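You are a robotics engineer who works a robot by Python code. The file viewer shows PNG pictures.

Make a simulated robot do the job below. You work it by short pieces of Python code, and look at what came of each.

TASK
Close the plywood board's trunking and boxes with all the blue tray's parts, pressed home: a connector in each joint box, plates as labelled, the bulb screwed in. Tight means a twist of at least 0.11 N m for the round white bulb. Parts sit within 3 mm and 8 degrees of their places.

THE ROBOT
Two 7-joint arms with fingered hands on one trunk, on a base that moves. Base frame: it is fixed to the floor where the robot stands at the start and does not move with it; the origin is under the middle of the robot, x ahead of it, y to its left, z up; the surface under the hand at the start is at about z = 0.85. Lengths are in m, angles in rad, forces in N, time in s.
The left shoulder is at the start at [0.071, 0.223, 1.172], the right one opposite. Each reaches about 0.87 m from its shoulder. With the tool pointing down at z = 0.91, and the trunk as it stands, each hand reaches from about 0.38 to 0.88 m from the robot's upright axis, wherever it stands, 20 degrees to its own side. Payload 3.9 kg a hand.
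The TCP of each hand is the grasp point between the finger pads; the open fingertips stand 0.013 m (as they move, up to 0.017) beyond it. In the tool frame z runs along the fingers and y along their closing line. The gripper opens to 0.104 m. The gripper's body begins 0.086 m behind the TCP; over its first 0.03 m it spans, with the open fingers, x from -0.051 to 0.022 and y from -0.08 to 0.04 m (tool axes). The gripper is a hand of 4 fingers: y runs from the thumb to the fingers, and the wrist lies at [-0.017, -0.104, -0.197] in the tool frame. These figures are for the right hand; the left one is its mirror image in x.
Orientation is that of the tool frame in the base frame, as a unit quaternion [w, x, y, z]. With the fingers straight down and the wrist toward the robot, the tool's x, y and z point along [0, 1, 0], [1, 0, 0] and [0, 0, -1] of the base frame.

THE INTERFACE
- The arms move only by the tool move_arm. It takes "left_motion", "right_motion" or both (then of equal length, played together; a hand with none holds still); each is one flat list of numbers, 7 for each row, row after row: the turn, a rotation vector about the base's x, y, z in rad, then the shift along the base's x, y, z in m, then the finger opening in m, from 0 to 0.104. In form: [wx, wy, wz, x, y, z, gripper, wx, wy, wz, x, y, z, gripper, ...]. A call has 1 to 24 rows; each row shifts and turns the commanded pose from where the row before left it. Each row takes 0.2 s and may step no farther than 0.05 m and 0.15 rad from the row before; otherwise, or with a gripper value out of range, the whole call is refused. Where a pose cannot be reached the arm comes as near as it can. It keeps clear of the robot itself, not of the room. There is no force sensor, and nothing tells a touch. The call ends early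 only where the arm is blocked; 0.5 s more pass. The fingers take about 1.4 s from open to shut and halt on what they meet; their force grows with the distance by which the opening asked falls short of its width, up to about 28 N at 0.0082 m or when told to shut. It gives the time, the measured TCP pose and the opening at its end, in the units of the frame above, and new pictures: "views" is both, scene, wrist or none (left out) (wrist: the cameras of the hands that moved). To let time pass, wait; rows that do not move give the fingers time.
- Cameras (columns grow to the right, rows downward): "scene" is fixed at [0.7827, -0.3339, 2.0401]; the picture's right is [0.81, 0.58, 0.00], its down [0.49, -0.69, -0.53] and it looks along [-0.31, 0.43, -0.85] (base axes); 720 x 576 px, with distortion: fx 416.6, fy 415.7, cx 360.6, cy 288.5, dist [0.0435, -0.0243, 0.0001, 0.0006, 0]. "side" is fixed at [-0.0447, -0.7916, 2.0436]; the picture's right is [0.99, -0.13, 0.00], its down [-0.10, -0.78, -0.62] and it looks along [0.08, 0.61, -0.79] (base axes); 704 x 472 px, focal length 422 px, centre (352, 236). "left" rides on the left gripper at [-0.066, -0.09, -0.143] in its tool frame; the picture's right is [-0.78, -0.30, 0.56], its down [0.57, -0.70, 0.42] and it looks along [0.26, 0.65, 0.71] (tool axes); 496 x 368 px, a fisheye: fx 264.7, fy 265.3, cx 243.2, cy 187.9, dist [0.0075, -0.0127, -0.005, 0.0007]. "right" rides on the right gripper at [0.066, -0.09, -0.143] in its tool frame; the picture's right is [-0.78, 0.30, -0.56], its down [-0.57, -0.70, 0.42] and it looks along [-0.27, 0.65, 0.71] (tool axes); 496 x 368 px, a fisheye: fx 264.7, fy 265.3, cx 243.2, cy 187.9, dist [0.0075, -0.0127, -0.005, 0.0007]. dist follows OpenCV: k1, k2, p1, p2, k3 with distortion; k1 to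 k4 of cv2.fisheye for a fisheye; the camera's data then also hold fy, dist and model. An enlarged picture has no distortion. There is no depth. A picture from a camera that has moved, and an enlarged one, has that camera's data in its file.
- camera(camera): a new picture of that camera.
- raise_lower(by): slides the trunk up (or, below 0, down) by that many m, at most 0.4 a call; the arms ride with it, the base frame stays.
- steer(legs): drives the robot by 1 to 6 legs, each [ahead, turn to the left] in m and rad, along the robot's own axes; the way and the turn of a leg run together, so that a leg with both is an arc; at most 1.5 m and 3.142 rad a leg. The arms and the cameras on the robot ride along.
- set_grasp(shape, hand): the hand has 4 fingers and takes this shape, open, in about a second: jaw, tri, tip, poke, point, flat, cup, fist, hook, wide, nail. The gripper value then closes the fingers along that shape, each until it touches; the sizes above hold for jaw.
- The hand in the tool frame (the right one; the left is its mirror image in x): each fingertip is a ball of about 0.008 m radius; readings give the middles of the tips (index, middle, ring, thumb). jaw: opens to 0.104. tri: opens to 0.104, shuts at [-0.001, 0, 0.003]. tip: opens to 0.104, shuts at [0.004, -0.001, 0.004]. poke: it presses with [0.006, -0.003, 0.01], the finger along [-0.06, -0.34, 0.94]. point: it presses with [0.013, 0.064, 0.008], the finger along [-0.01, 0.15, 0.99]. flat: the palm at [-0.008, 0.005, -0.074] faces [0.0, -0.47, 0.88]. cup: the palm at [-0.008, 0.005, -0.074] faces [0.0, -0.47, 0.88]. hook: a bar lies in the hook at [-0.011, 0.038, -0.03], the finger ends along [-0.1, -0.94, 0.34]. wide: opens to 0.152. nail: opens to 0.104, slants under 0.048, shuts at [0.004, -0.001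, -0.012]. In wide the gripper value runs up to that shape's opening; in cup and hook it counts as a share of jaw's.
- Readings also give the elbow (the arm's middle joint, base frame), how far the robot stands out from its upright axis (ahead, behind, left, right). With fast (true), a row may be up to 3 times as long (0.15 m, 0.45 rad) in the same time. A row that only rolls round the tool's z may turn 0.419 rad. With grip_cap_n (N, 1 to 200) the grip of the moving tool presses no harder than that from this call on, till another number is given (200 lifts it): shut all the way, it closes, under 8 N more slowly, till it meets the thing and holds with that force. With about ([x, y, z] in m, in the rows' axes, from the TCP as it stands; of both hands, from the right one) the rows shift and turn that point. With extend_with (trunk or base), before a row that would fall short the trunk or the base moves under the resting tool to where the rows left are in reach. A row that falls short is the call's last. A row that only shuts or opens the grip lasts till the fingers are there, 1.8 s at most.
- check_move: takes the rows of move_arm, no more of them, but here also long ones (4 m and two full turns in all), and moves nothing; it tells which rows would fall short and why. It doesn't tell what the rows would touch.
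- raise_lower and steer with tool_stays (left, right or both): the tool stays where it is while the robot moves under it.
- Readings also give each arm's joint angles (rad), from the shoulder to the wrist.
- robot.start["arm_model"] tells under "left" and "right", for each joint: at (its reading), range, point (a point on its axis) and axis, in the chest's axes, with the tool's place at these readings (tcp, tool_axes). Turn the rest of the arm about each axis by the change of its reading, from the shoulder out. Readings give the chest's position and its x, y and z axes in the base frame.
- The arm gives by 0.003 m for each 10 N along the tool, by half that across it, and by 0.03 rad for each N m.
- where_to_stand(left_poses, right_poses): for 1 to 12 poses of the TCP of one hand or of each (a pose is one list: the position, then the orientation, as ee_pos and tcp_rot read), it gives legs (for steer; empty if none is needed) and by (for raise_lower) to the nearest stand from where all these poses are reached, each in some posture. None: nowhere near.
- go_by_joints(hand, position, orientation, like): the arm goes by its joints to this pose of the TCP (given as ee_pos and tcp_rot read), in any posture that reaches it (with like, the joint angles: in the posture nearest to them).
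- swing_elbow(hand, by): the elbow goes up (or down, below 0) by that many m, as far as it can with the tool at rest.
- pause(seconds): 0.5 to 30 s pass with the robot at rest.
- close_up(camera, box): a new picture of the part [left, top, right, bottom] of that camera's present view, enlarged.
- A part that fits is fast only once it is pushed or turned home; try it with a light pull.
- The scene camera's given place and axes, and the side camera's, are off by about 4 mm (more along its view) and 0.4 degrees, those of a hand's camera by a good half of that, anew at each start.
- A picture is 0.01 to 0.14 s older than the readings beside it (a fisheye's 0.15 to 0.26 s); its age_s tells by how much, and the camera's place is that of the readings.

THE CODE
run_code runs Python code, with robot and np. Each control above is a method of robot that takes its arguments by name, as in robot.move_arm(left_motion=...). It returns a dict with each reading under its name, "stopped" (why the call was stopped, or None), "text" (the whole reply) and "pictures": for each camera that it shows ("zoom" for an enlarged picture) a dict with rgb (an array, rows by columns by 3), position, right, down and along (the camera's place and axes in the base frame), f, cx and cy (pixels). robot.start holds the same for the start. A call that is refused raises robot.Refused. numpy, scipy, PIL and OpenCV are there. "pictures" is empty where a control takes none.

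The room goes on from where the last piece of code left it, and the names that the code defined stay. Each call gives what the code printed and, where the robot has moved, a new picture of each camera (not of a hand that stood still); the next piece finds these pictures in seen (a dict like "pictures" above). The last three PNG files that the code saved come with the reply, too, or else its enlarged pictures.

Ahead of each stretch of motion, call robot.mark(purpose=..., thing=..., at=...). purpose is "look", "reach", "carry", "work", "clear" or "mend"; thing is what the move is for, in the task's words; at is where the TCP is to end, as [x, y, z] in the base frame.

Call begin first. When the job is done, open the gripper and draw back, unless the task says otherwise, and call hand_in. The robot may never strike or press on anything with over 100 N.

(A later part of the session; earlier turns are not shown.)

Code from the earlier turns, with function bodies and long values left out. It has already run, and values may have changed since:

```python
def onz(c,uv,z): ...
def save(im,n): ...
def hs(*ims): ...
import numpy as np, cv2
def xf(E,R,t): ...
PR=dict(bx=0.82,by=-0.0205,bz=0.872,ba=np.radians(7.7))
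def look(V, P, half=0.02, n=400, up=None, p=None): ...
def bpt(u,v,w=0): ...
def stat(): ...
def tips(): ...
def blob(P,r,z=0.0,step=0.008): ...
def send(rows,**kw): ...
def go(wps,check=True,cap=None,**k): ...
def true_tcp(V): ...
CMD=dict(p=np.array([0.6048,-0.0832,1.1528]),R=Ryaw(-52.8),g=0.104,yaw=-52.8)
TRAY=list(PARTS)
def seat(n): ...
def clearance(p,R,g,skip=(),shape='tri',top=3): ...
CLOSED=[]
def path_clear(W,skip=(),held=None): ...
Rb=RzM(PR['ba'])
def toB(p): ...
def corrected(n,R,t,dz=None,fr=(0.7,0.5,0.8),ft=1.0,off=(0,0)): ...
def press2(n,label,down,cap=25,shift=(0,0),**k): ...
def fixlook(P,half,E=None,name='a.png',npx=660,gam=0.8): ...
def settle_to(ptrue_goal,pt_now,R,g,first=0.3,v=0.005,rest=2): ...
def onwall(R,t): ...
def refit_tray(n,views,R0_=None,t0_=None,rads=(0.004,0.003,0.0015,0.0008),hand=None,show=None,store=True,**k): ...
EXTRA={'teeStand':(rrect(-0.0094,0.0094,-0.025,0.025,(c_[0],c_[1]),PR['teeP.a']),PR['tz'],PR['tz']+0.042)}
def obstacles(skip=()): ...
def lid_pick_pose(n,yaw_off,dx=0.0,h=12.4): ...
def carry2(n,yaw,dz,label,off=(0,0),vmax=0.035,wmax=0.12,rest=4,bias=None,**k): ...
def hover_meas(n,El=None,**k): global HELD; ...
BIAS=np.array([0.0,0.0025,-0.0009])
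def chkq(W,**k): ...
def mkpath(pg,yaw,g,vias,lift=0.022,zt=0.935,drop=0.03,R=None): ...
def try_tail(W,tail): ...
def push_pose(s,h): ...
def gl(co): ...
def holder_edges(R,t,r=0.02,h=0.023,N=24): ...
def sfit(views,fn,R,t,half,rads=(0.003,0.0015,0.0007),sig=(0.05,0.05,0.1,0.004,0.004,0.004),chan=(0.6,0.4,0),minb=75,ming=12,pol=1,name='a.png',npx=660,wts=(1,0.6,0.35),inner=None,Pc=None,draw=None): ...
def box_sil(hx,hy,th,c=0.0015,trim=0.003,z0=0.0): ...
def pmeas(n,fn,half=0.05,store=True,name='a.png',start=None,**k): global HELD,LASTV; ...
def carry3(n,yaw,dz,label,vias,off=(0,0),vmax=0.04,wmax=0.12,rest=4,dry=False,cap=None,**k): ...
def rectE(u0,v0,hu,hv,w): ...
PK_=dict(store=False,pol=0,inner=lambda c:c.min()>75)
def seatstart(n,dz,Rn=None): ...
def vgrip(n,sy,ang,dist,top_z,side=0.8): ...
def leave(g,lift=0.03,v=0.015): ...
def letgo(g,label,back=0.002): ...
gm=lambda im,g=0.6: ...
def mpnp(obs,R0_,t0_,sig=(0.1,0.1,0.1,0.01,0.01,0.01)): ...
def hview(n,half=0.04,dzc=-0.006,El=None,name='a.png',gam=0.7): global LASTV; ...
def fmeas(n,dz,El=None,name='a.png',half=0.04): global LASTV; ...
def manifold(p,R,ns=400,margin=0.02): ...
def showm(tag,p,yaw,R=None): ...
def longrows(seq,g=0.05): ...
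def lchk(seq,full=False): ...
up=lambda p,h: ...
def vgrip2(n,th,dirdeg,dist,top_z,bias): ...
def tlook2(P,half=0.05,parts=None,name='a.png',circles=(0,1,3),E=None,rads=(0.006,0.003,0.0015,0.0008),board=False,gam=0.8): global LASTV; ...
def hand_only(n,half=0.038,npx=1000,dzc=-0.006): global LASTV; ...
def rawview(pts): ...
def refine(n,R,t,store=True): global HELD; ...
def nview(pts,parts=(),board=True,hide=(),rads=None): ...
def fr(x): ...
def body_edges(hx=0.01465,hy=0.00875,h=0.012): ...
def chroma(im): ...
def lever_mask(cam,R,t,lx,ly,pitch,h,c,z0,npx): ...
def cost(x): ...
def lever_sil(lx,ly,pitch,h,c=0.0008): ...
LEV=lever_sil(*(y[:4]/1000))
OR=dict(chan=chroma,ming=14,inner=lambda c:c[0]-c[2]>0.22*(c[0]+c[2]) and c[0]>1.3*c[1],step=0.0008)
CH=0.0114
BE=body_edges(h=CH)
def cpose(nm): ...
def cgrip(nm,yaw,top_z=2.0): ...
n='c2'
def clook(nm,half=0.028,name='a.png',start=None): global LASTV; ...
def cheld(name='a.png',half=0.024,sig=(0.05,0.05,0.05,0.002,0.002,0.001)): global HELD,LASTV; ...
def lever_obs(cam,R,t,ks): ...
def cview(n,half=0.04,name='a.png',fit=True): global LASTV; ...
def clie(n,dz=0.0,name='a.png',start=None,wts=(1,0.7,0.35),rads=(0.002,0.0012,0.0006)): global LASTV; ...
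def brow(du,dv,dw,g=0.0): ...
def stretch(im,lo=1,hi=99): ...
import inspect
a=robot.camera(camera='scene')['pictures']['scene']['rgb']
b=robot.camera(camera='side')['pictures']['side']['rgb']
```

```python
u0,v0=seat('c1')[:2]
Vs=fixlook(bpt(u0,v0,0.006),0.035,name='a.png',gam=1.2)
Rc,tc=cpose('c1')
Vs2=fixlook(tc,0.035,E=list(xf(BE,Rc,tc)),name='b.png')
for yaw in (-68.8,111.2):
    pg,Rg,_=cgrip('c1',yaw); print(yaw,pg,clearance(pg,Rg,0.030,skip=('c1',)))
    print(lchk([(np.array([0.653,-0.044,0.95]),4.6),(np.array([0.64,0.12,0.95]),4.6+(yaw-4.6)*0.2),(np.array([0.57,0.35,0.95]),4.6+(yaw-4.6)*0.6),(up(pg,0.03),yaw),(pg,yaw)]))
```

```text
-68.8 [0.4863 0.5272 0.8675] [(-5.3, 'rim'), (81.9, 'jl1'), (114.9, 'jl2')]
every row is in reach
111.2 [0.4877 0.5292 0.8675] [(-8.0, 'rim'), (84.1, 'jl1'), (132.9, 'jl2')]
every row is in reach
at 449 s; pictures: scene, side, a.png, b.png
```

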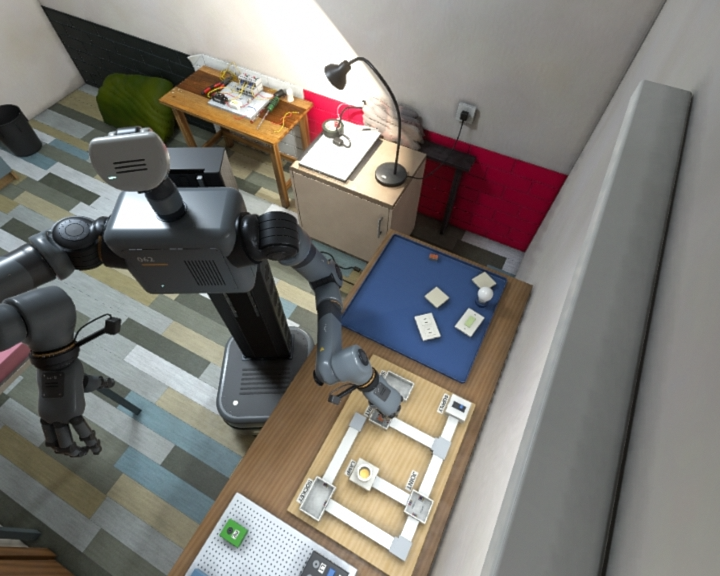

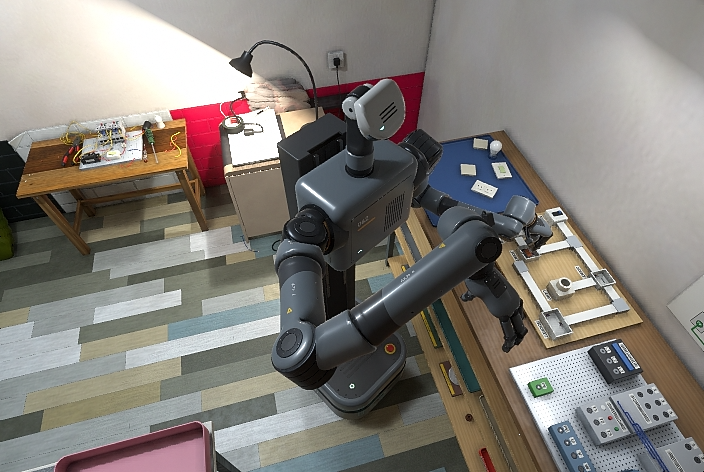

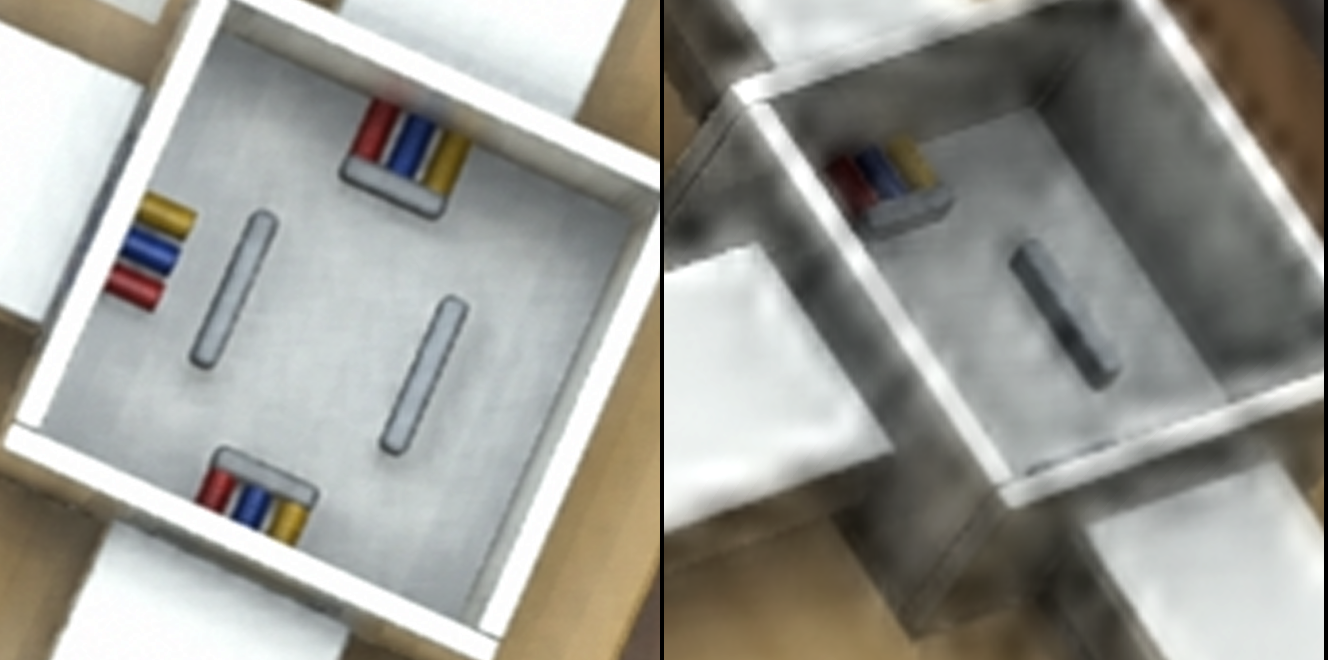

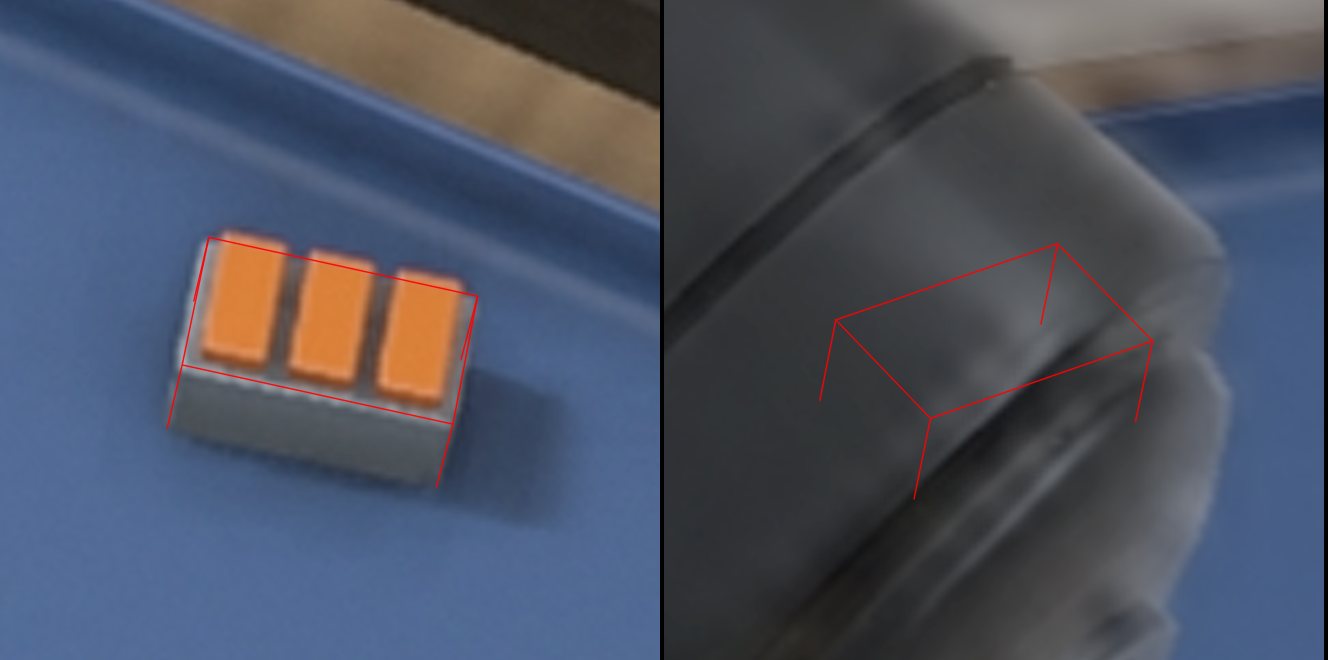

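```python
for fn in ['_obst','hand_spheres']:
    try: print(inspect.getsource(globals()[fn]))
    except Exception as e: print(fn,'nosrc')
print([o for o in obstacles() if 'rim' in o[0]])
im,cam=look(Vs2[0],tc,0.05,900)
im=np.ascontiguousarray((255*(im/255.)**0.7).astype(np.uint8)); save(im,'a.png')
print({k:round(v,4) for k,v in PR.items() if k.startswith('t') or k.startswith('c1')})
```

```text
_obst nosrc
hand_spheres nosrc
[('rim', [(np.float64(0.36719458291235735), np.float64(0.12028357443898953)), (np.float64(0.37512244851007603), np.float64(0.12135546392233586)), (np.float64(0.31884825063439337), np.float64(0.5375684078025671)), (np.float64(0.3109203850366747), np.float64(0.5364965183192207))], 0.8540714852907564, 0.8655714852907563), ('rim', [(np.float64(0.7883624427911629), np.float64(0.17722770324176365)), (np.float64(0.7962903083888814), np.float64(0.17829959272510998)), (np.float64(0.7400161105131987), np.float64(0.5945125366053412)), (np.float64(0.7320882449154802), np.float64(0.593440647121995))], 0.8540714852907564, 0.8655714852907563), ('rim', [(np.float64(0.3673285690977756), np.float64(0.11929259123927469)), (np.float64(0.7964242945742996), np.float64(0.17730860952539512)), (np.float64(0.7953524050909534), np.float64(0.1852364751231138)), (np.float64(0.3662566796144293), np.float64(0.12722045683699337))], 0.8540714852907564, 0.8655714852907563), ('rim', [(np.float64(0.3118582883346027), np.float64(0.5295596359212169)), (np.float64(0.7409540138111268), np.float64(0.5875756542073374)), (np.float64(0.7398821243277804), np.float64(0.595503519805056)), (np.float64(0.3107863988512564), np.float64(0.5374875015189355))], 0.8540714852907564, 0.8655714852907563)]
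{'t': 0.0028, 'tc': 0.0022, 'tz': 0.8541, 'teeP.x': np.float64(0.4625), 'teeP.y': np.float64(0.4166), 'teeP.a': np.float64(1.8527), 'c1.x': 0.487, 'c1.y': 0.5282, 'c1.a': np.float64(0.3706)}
at 449 s; pictures: a.png
```

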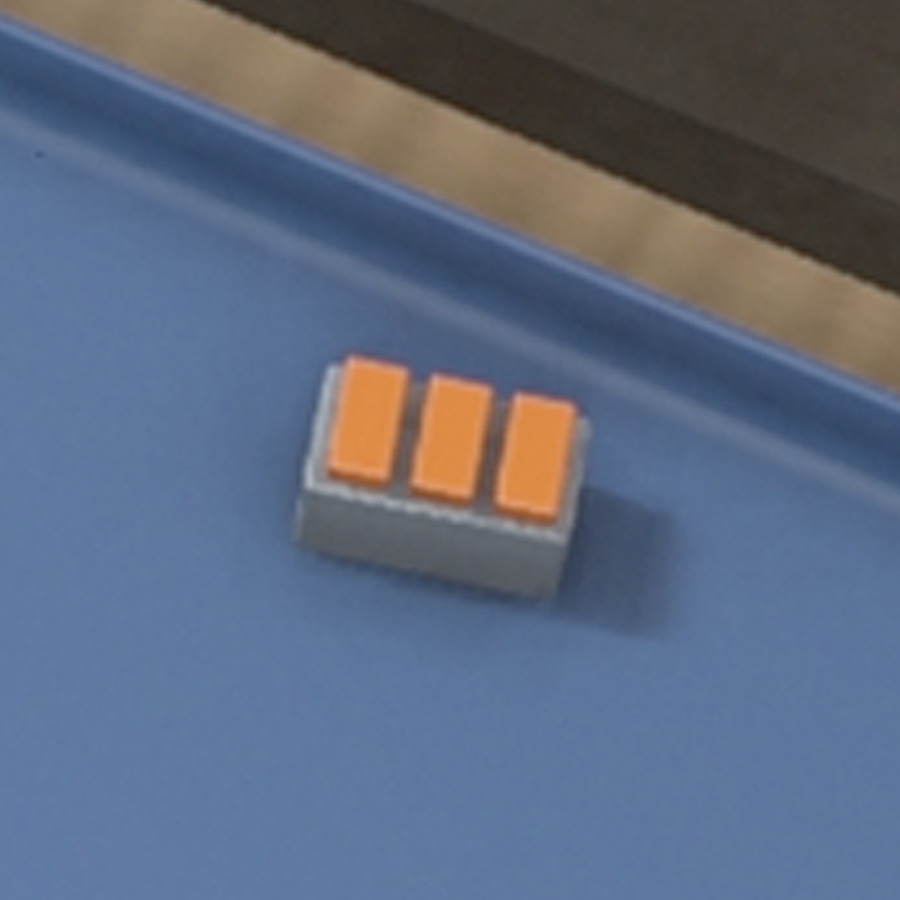

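```python
for nm,uv,z in [('foot',(500,345),0.8541),('foot2',(200,215),0.8541),('crest',(600,275),0.8541+0.0115),('crest_outer',(600,268),0.8541+0.0115),('crest2',(300,148),0.8541+0.0115)]:
    P=onz(cam,uv,z); print(nm,np.round(P*1000,1),np.round(Rb.T@(P-tc)*1000,1))
for g in (0.030,0.026,0.024,0.022):
    pg,Rg,_=cgrip('c1',-68.8); print(g,clearance(pg,Rg,g,skip=('c1',)))
```

```text
foot [481.2 552.8 854.1] [ -2.4  25.2 -11.4]
foot2 [444.2 548.1 854.1] [-39.8  25.5 -11.4]
crest [488.4 559.6 865.6] [ 5.6 31.   0.1]
crest_outer [487.9 560.5 865.6] [ 5.2 31.9  0.1]
crest2 [451.7 554.7 865.6] [-31.4  31.    0.1]
0.03 [(-5.3, 'rim'), (81.9, 'jl1'), (114.9, 'jl2')]
0.026 [(-3.3, 'rim'), (82.9, 'jl1'), (114.9, 'jl2')]
0.024 [(-2.5, 'rim'), (83.6, 'jl1'), (114.9, 'jl2')]
0.022 [(-2.0, 'rim'), (84.5, 'jl1'), (114.9, 'jl2')]
at 449 s; pictures: none, as the robot has not moved
```

```python
pg,Rg,yaw=cgrip('c1',-68.8)
pg1=pg+Rg@np.array([0,0.0025,0])
W=mkpath(up(pg1,0.018)-BIAS*0,yaw,0.026,[(640,120,-10),(570,350,-42)],zt=0.94,drop=0.03)
path_clear(W,skip=('c1',))
ok,msg=chkq(W); print(ok,msg)
if ok:
    robot.mark(purpose='reach',thing='connector',at=[float(x) for x in pg])
    go(W,check=False,rest=4); tips()
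    pt,Rt,R2=clook('c1')
    print('true-goal',np.round(Rg.T@(pt-pg1)*1000,1))
```

```text
rows 20 20 33 37 37 38 53 63 63 62 62 61 58 52 53 58 36 21 13 11:rim 11:rim
True 
t 455.9 tcp [484.8 527.4 884.6] yaw -68.57 tilt [-0.02  0.11] gap 25.8 q [-0.87  0.75  1.3   0.75  1.61 -1.75 -1.98] elbow [0.29 0.34 1.16] chest z 1.271
   read-cmd [-2.4  2.5 -0.9] dyaw 0.23
tips [[-9.6, 20.6, 3.6], [11.4, 21.3, 3.4], [31.0, -6.8, -53.8], [0.3, -20.7, 2.6]]
 sfit [[(0, 16, -0.15), (1, 16, -0.05), (2, 5, 0.05), (3, 5, 0.04), (4, 13, -0.02), (5, 16, -0.01), (6, 2, -0.01), (7, 5, 0.0), (8, 10, 0.02), (9, 11, 0.01), (11, 5, 0.0)]] 
   moved deg [0.   0.01 0.09] mm [-0.3  -0.56 -0.01] sd [0.11 0.11 0.27] [0.15 0.11 0.25]
  seen-cmd [-2.1  3.1 -0.9] yaw diff 0.09
true-goal [ -0.9  -3.7 -17.1]
at 456 s; pictures: scene, left, side, a.png
```

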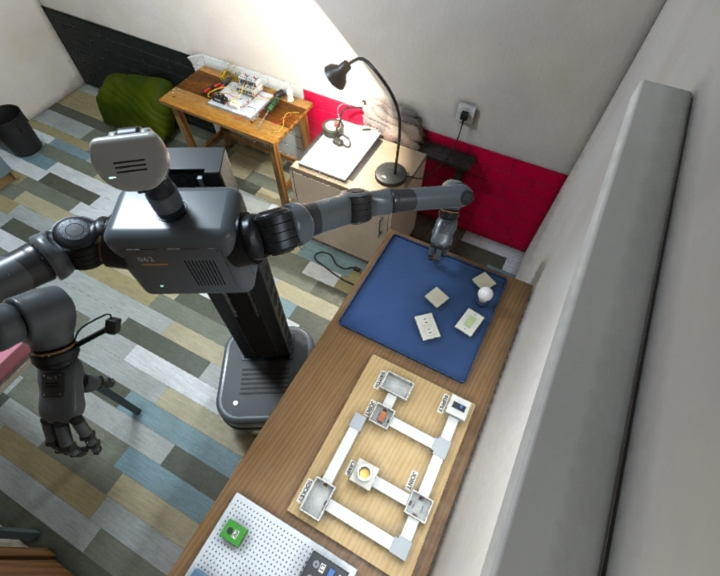

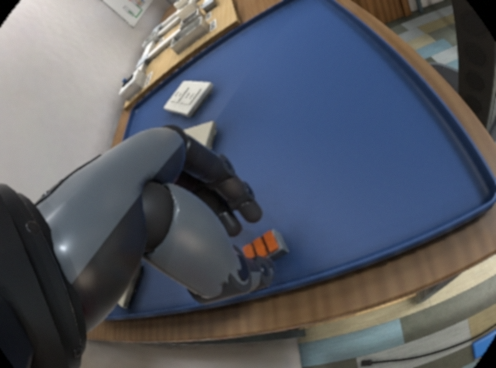

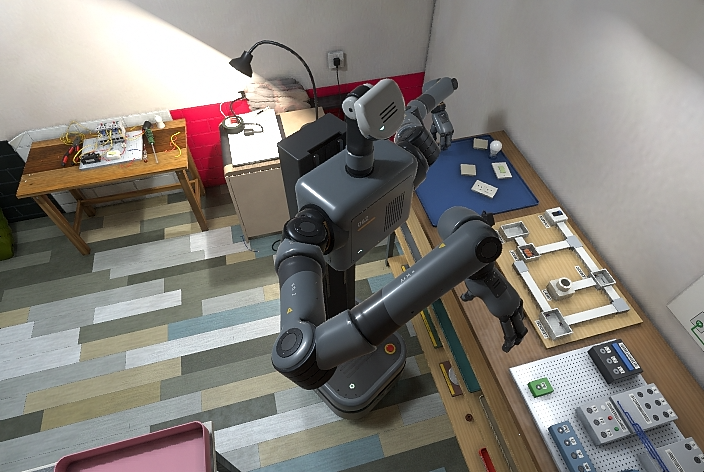

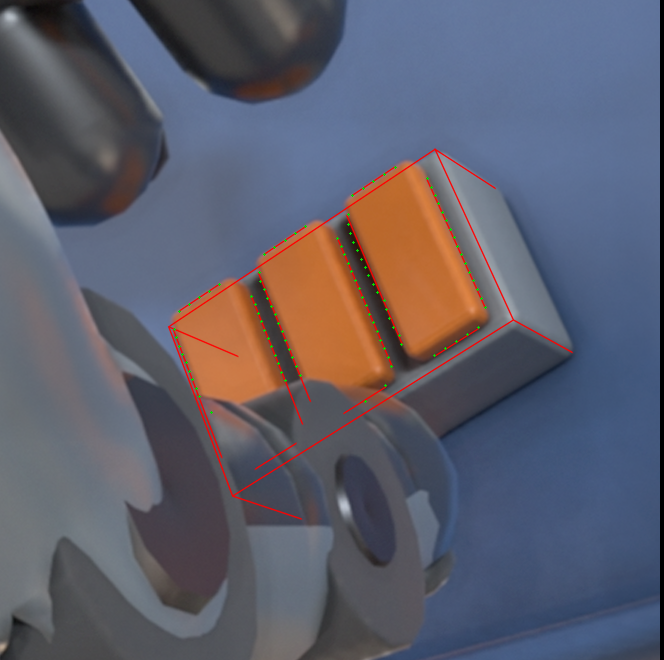

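```python
goal=pg+Rg@np.array([0,0.0010,0])
settle_to(goal,pt,Rg,0.026,first=0.25,v=0.006,rest=3); tips()
V=rawview(blob(cpose('c1')[1],0.035)); p_,Rt=true_tcp(V); LASTV=[V]
Rc,tc=cpose('c1')
R2,t2=sfit([V],LEV,Rc,tc,0.026,rads=(0.002,0.0012,0.0006),sig=(0.002,0.002,0.03,0.003,0.003,0.0003),name='a.png',draw=BE,**OR)
print('conn in tool',np.round(Rt.T@(t2-p_)*1000,2))
```

```text
t 457.1 tcp [488.  525.4 868.5] yaw -68.57 tilt [-0.02  0.11] gap 25.8 q [-0.84  0.77  1.28  0.69  1.59 -1.73 -2.02] elbow [0.3  0.33 1.16] chest z 1.271
   read-cmd [-0.8  2.3  0.2] dyaw 0.23
tips [[-9.6, 20.6, 3.6], [11.4, 21.3, 3.4], [31.0, -6.8, -53.8], [0.3, -20.7, 2.6]]
 sfit [[(0, 16, 0.04), (1, 16, -0.03), (2, 5, 0.04), (3, 5, 0.04), (4, 16, -0.09), (5, 16, 0.0), (6, 5, 0.05), (7, 5, 0.02), (9, 16, 0.01), (11, 4, 0.04)]] 
   moved deg [ 0.02 -0.01 -0.03] mm [ 1.67 -2.3   0.13] sd [0.11 0.11 0.28] [0.16 0.11 0.25]
conn in tool [ 0.86 -2.61  2.73]
at 457 s; pictures: scene, left, side, a.png
```

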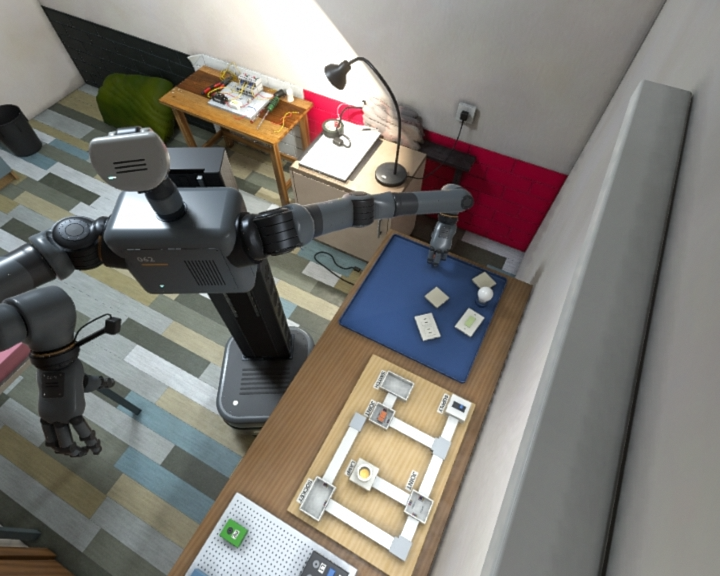

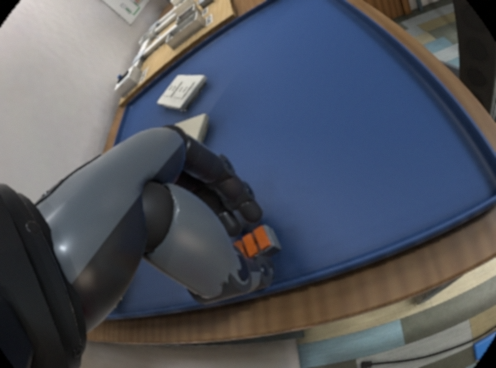

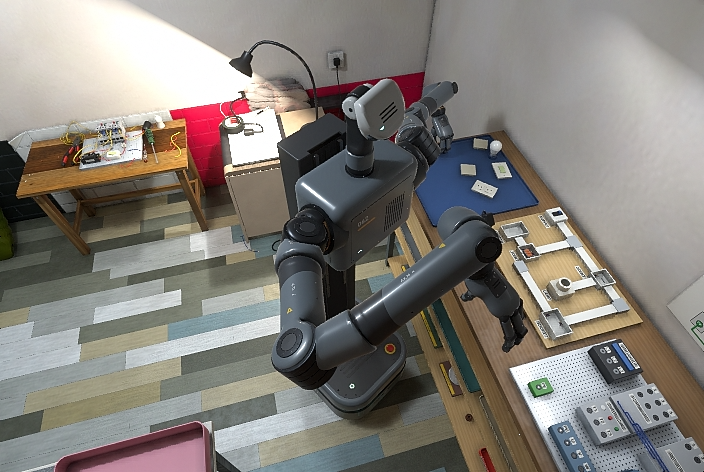

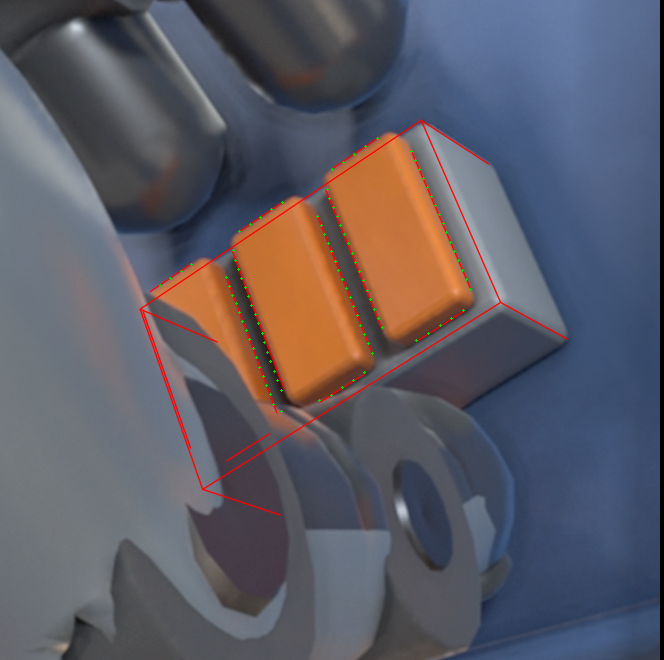

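```python
s=Rg@np.array([0,-0.0012,0.0008])
robot.mark(purpose='reach',thing='connector',at=[float(x) for x in CMD['p']+s])
send([[0,0,0,*[float(x) for x in s],0.022]]+[[0,0,0,0,0,0,0.0]]*5,grip_cap_n=5); stat(); tips()
HELD=(Rt.T@R2,np.array([0.0009,-0.0003,0.002]))
robot.mark(purpose='carry',thing='connector',at=[float(x) for x in up(CMD['p'],0.016)])
go([(up(CMD['p'],0.016),CMD['R'],0.0,0.006,CMD['yaw'])],rest=3); tips()
H2=cheld()
```

```text
t 459.0 tcp [486.2 526.4 867.4] yaw -68.57 tilt [-0.02  0.11] gap 16.2 q [-0.83  0.78  1.27  0.67  1.59 -1.73 -2.04] elbow [0.3  0.33 1.16] chest z 1.271
tips [[-7.7, 14.5, 4.1], [10.9, 15.0, 3.7], [30.3, -6.2, -61.9], [0.2, -15.6, 3.8]]
t 460.5 tcp [487.2 528.2 884.2] yaw -68.57 tilt [-0.02  0.11] gap 16.2 q [-0.87  0.75  1.3   0.76  1.6  -1.75 -1.98] elbow [0.29 0.33 1.16] chest z 1.271
   read-cmd [-1.2  3.9  0.7] dyaw 0.23
tips [[-7.7, 14.5, 4.1], [10.9, 15.0, 3.7], [30.3, -6.2, -61.9], [0.2, -15.6, 3.8]]
 sfit [[(0, 16, 0.02), (1, 16, -0.02), (2, 5, -0.0), (3, 5, -0.03), (4, 15, -0.01), (5, 15, 0.01), (7, 5, 0.06), (9, 7, -0.01), (11, 2, -0.04)]] 
   moved deg [-0.75  0.77  2.66] mm [ 0.64 -0.05  0.48] sd [0.88 0.6  0.36] [0.38 0.27 0.58]
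  in hand [ 1.48 -0.02  1.52] was [ 0.9 -0.3  2. ] deg [-0.43 -0.99 -2.66]
at 461 s; pictures: scene, left, side, a.png
```

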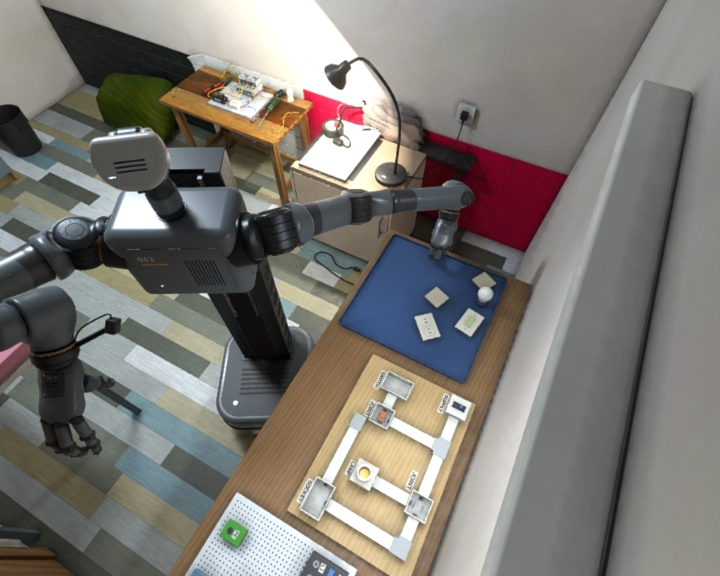

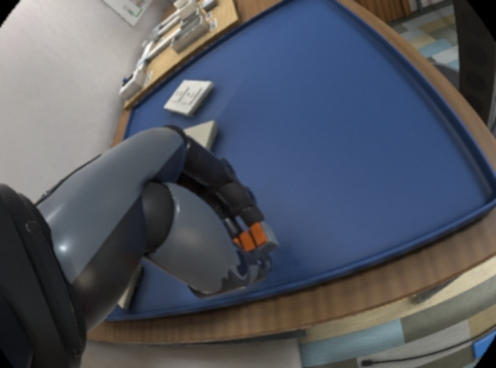

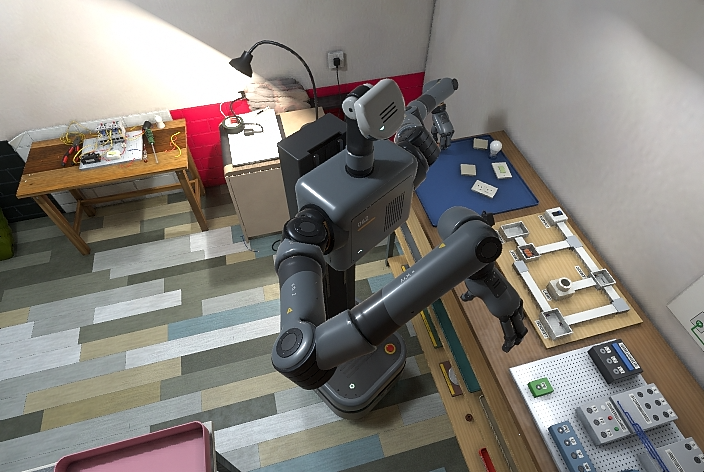

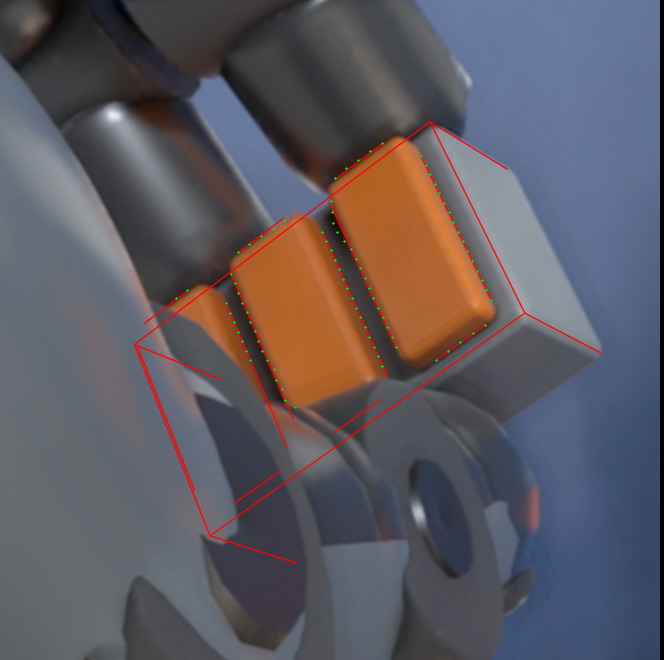

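```python
HELD=H2
if 'c1' in TRAY: TRAY.remove('c1')
ok=carry3('c1',7.7,0.027,'connector',[(575,350,-42),(700,110,-15)],zt=0.945,drop=0.022)
if ok: R,t,R2,t2=cview('c1')
```

```text
rows 23 19 40 60 46 53 60 63 63 63 66 64 46 47 51 44 42 41 31 25 15 6:J2 3:J2 3:J2
t 467.0 tcp [ 847.9 -176.5  906.8] yaw 5.11 tilt [0.79 0.36] gap 14.5 q [ 0.45  0.45  0.18  1.18 -0.13 -1.29  0.85] elbow [0.45 0.   1.06] chest z 1.271
   read-cmd [-1.5  2.5 -0.3] dyaw 0.07
tips [[-7.7, 15.9, 4.8], [10.9, 15.0, 3.7], [29.7, -4.6, -63.7], [0.2, -15.6, 3.8]]
L169 155 med 0.087 d [ 2.   -1.86 -2.12 -0.99  2.3   0.19]
L169 seen-cmd [-1.38  2.03 -0.52] rot [-0.4 -3.2  1.1]
  c1 off seat (u,v,w) mm [-1.43 -0.28 27.38] rot (u,v,w) deg [-0.05 -0.18  0.07]
 sfit [[(0, 16, 0.02), (1, 16, 0.05), (2, 5, 0.02), (3, 5, -0.04), (4, 14, 0.04), (5, 15, 0.05), (7, 5, 0.15), (9, 8, 0.01), (11, 2, -0.01)], [(1, 13, -0.0)], [(0, 12, 0.22), (1, 16, -0.15), (2, 5, 0.29), (3, 5, -0.24), (4, 2, 0.43), (5, 8, -0.03), (7, 4, -0.35)]] 
   moved deg [-0.28  0.32  0.01] mm [-0.2   0.07 -0.37] sd [0.38 0.47 0.32] [0.18 0.14 0.27]
  c1 off seat (u,v,w) mm [-1.61 -0.18 27.01] rot (u,v,w) deg [-0.28  0.17  0.07]
at 467 s; pictures: scene, left, side, b.png, a.png
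```

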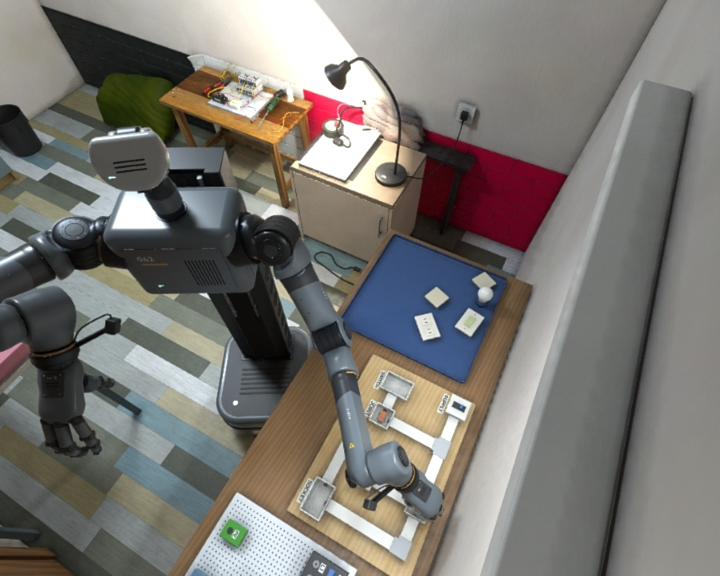

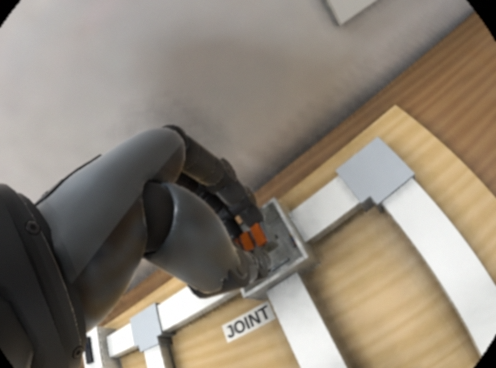

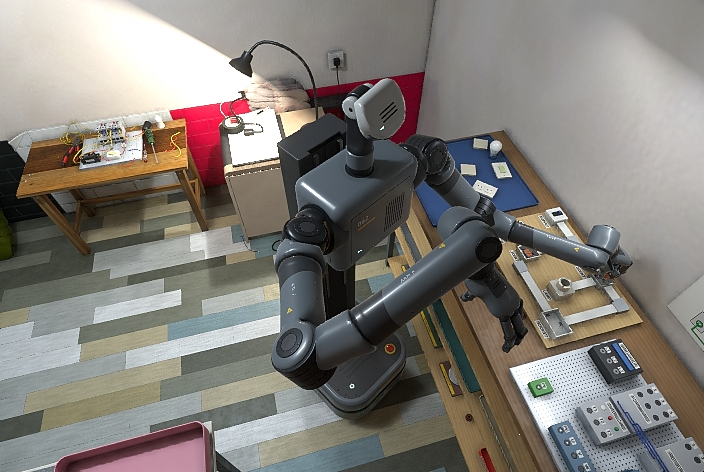

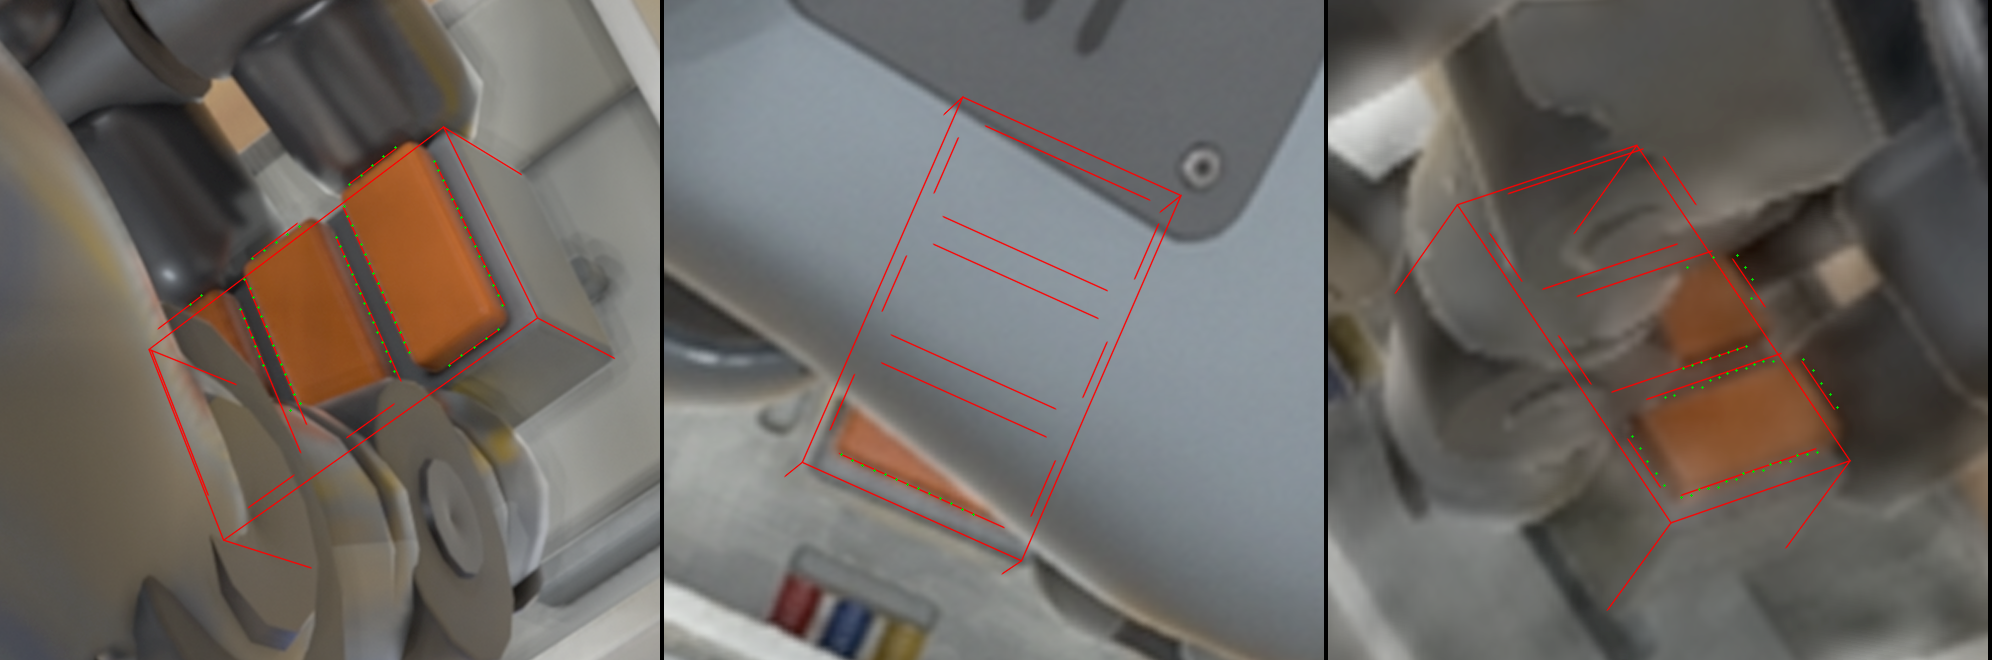

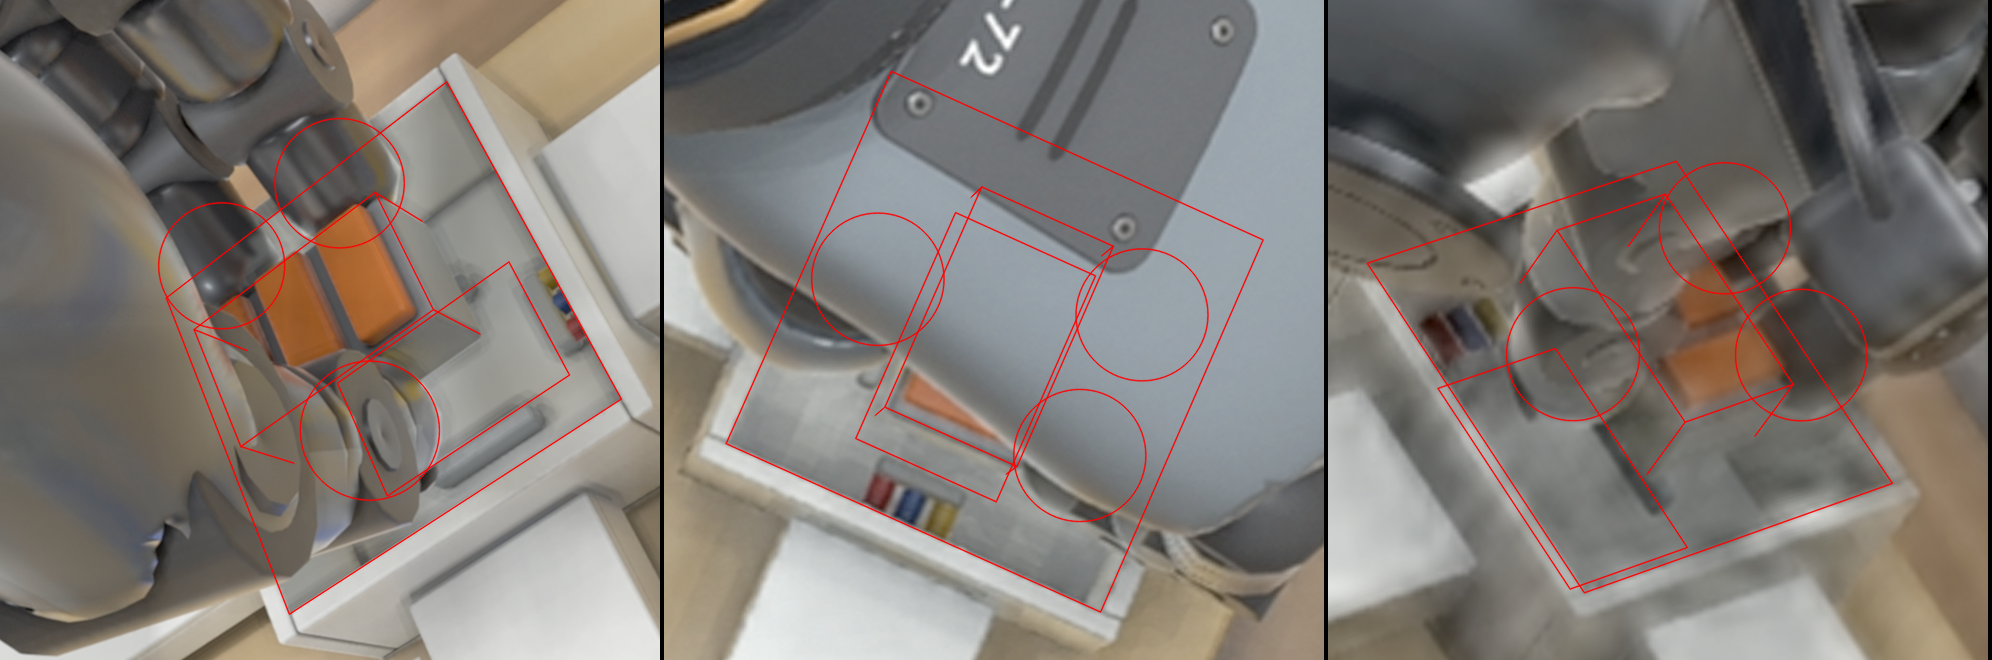

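```python
p_,Rt=true_tcp(LASTV[0]); HELD=(Rt.T@R2,Rt.T@(t2-p_))
p1,R1=corrected('c1',R2,t2,0.021,off=(0,0.0003))
robot.mark(purpose='carry',thing='connector',at=[float(x) for x in up(p1,-0.0045)])
go([(p1,R1,0.0,0.004,CMD['yaw']),(up(p1,-0.0045),R1,0.0,0.003,CMD['yaw'])],rest=4,blend=False); tips()
R,t,R2,t2=cview('c1')
```

```text
t 468.6 tcp [ 849.2 -175.5  896.3] yaw 5.11 tilt [0.79 0.36] gap 14.4 q [ 0.45  0.45  0.17  1.16 -0.13 -1.26  0.86] elbow [0.45 0.   1.05] chest z 1.271
   read-cmd [-1.7  2.8 -0.3] dyaw 0.13
tips [[-7.7, 15.9, 4.8], [10.9, 15.0, 3.7], [29.7, -4.6, -63.7], [0.2, -15.6, 3.8]]
L170 126 med 0.036 d [ 0.27 -0.41 -4.24 -0.64  2.66 -0.24]
L170 seen-cmd [-1.99  1.79 -0.54] rot [-2.4 -1.8  3. ]
  c1 off seat (u,v,w) mm [-0.64  0.14 16.47] rot (u,v,w) deg [-0.19  0.18  0.12]
 sfit [[(0, 16, 0.08), (1, 16, -0.02), (2, 5, -0.01), (3, 5, -0.02), (4, 14, 0.01), (5, 14, 0.03), (7, 5, 0.1), (9, 5, 0.08), (11, 1, -0.15)], [(1, 12, 0.09), (2, 3, 0.06)], [(0, 15, 0.07), (1, 16, 0.25), (2, 3, 0.33), (3, 5, -0.45), (4, 3, 0.25), (5, 8, 0.34), (7, 3, 0.16)]] 
   moved deg [0.46 0.02 0.96] mm [ 0.59  0.03 -0.94] sd [0.41 0.48 0.34] [0.14 0.11 0.23]
  c1 off seat (u,v,w) mm [-0.05  0.09 15.53] rot (u,v,w) deg [0.27 0.14 1.08]
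at 469 s; pictures: scene, left, side, b.png, a.png
```

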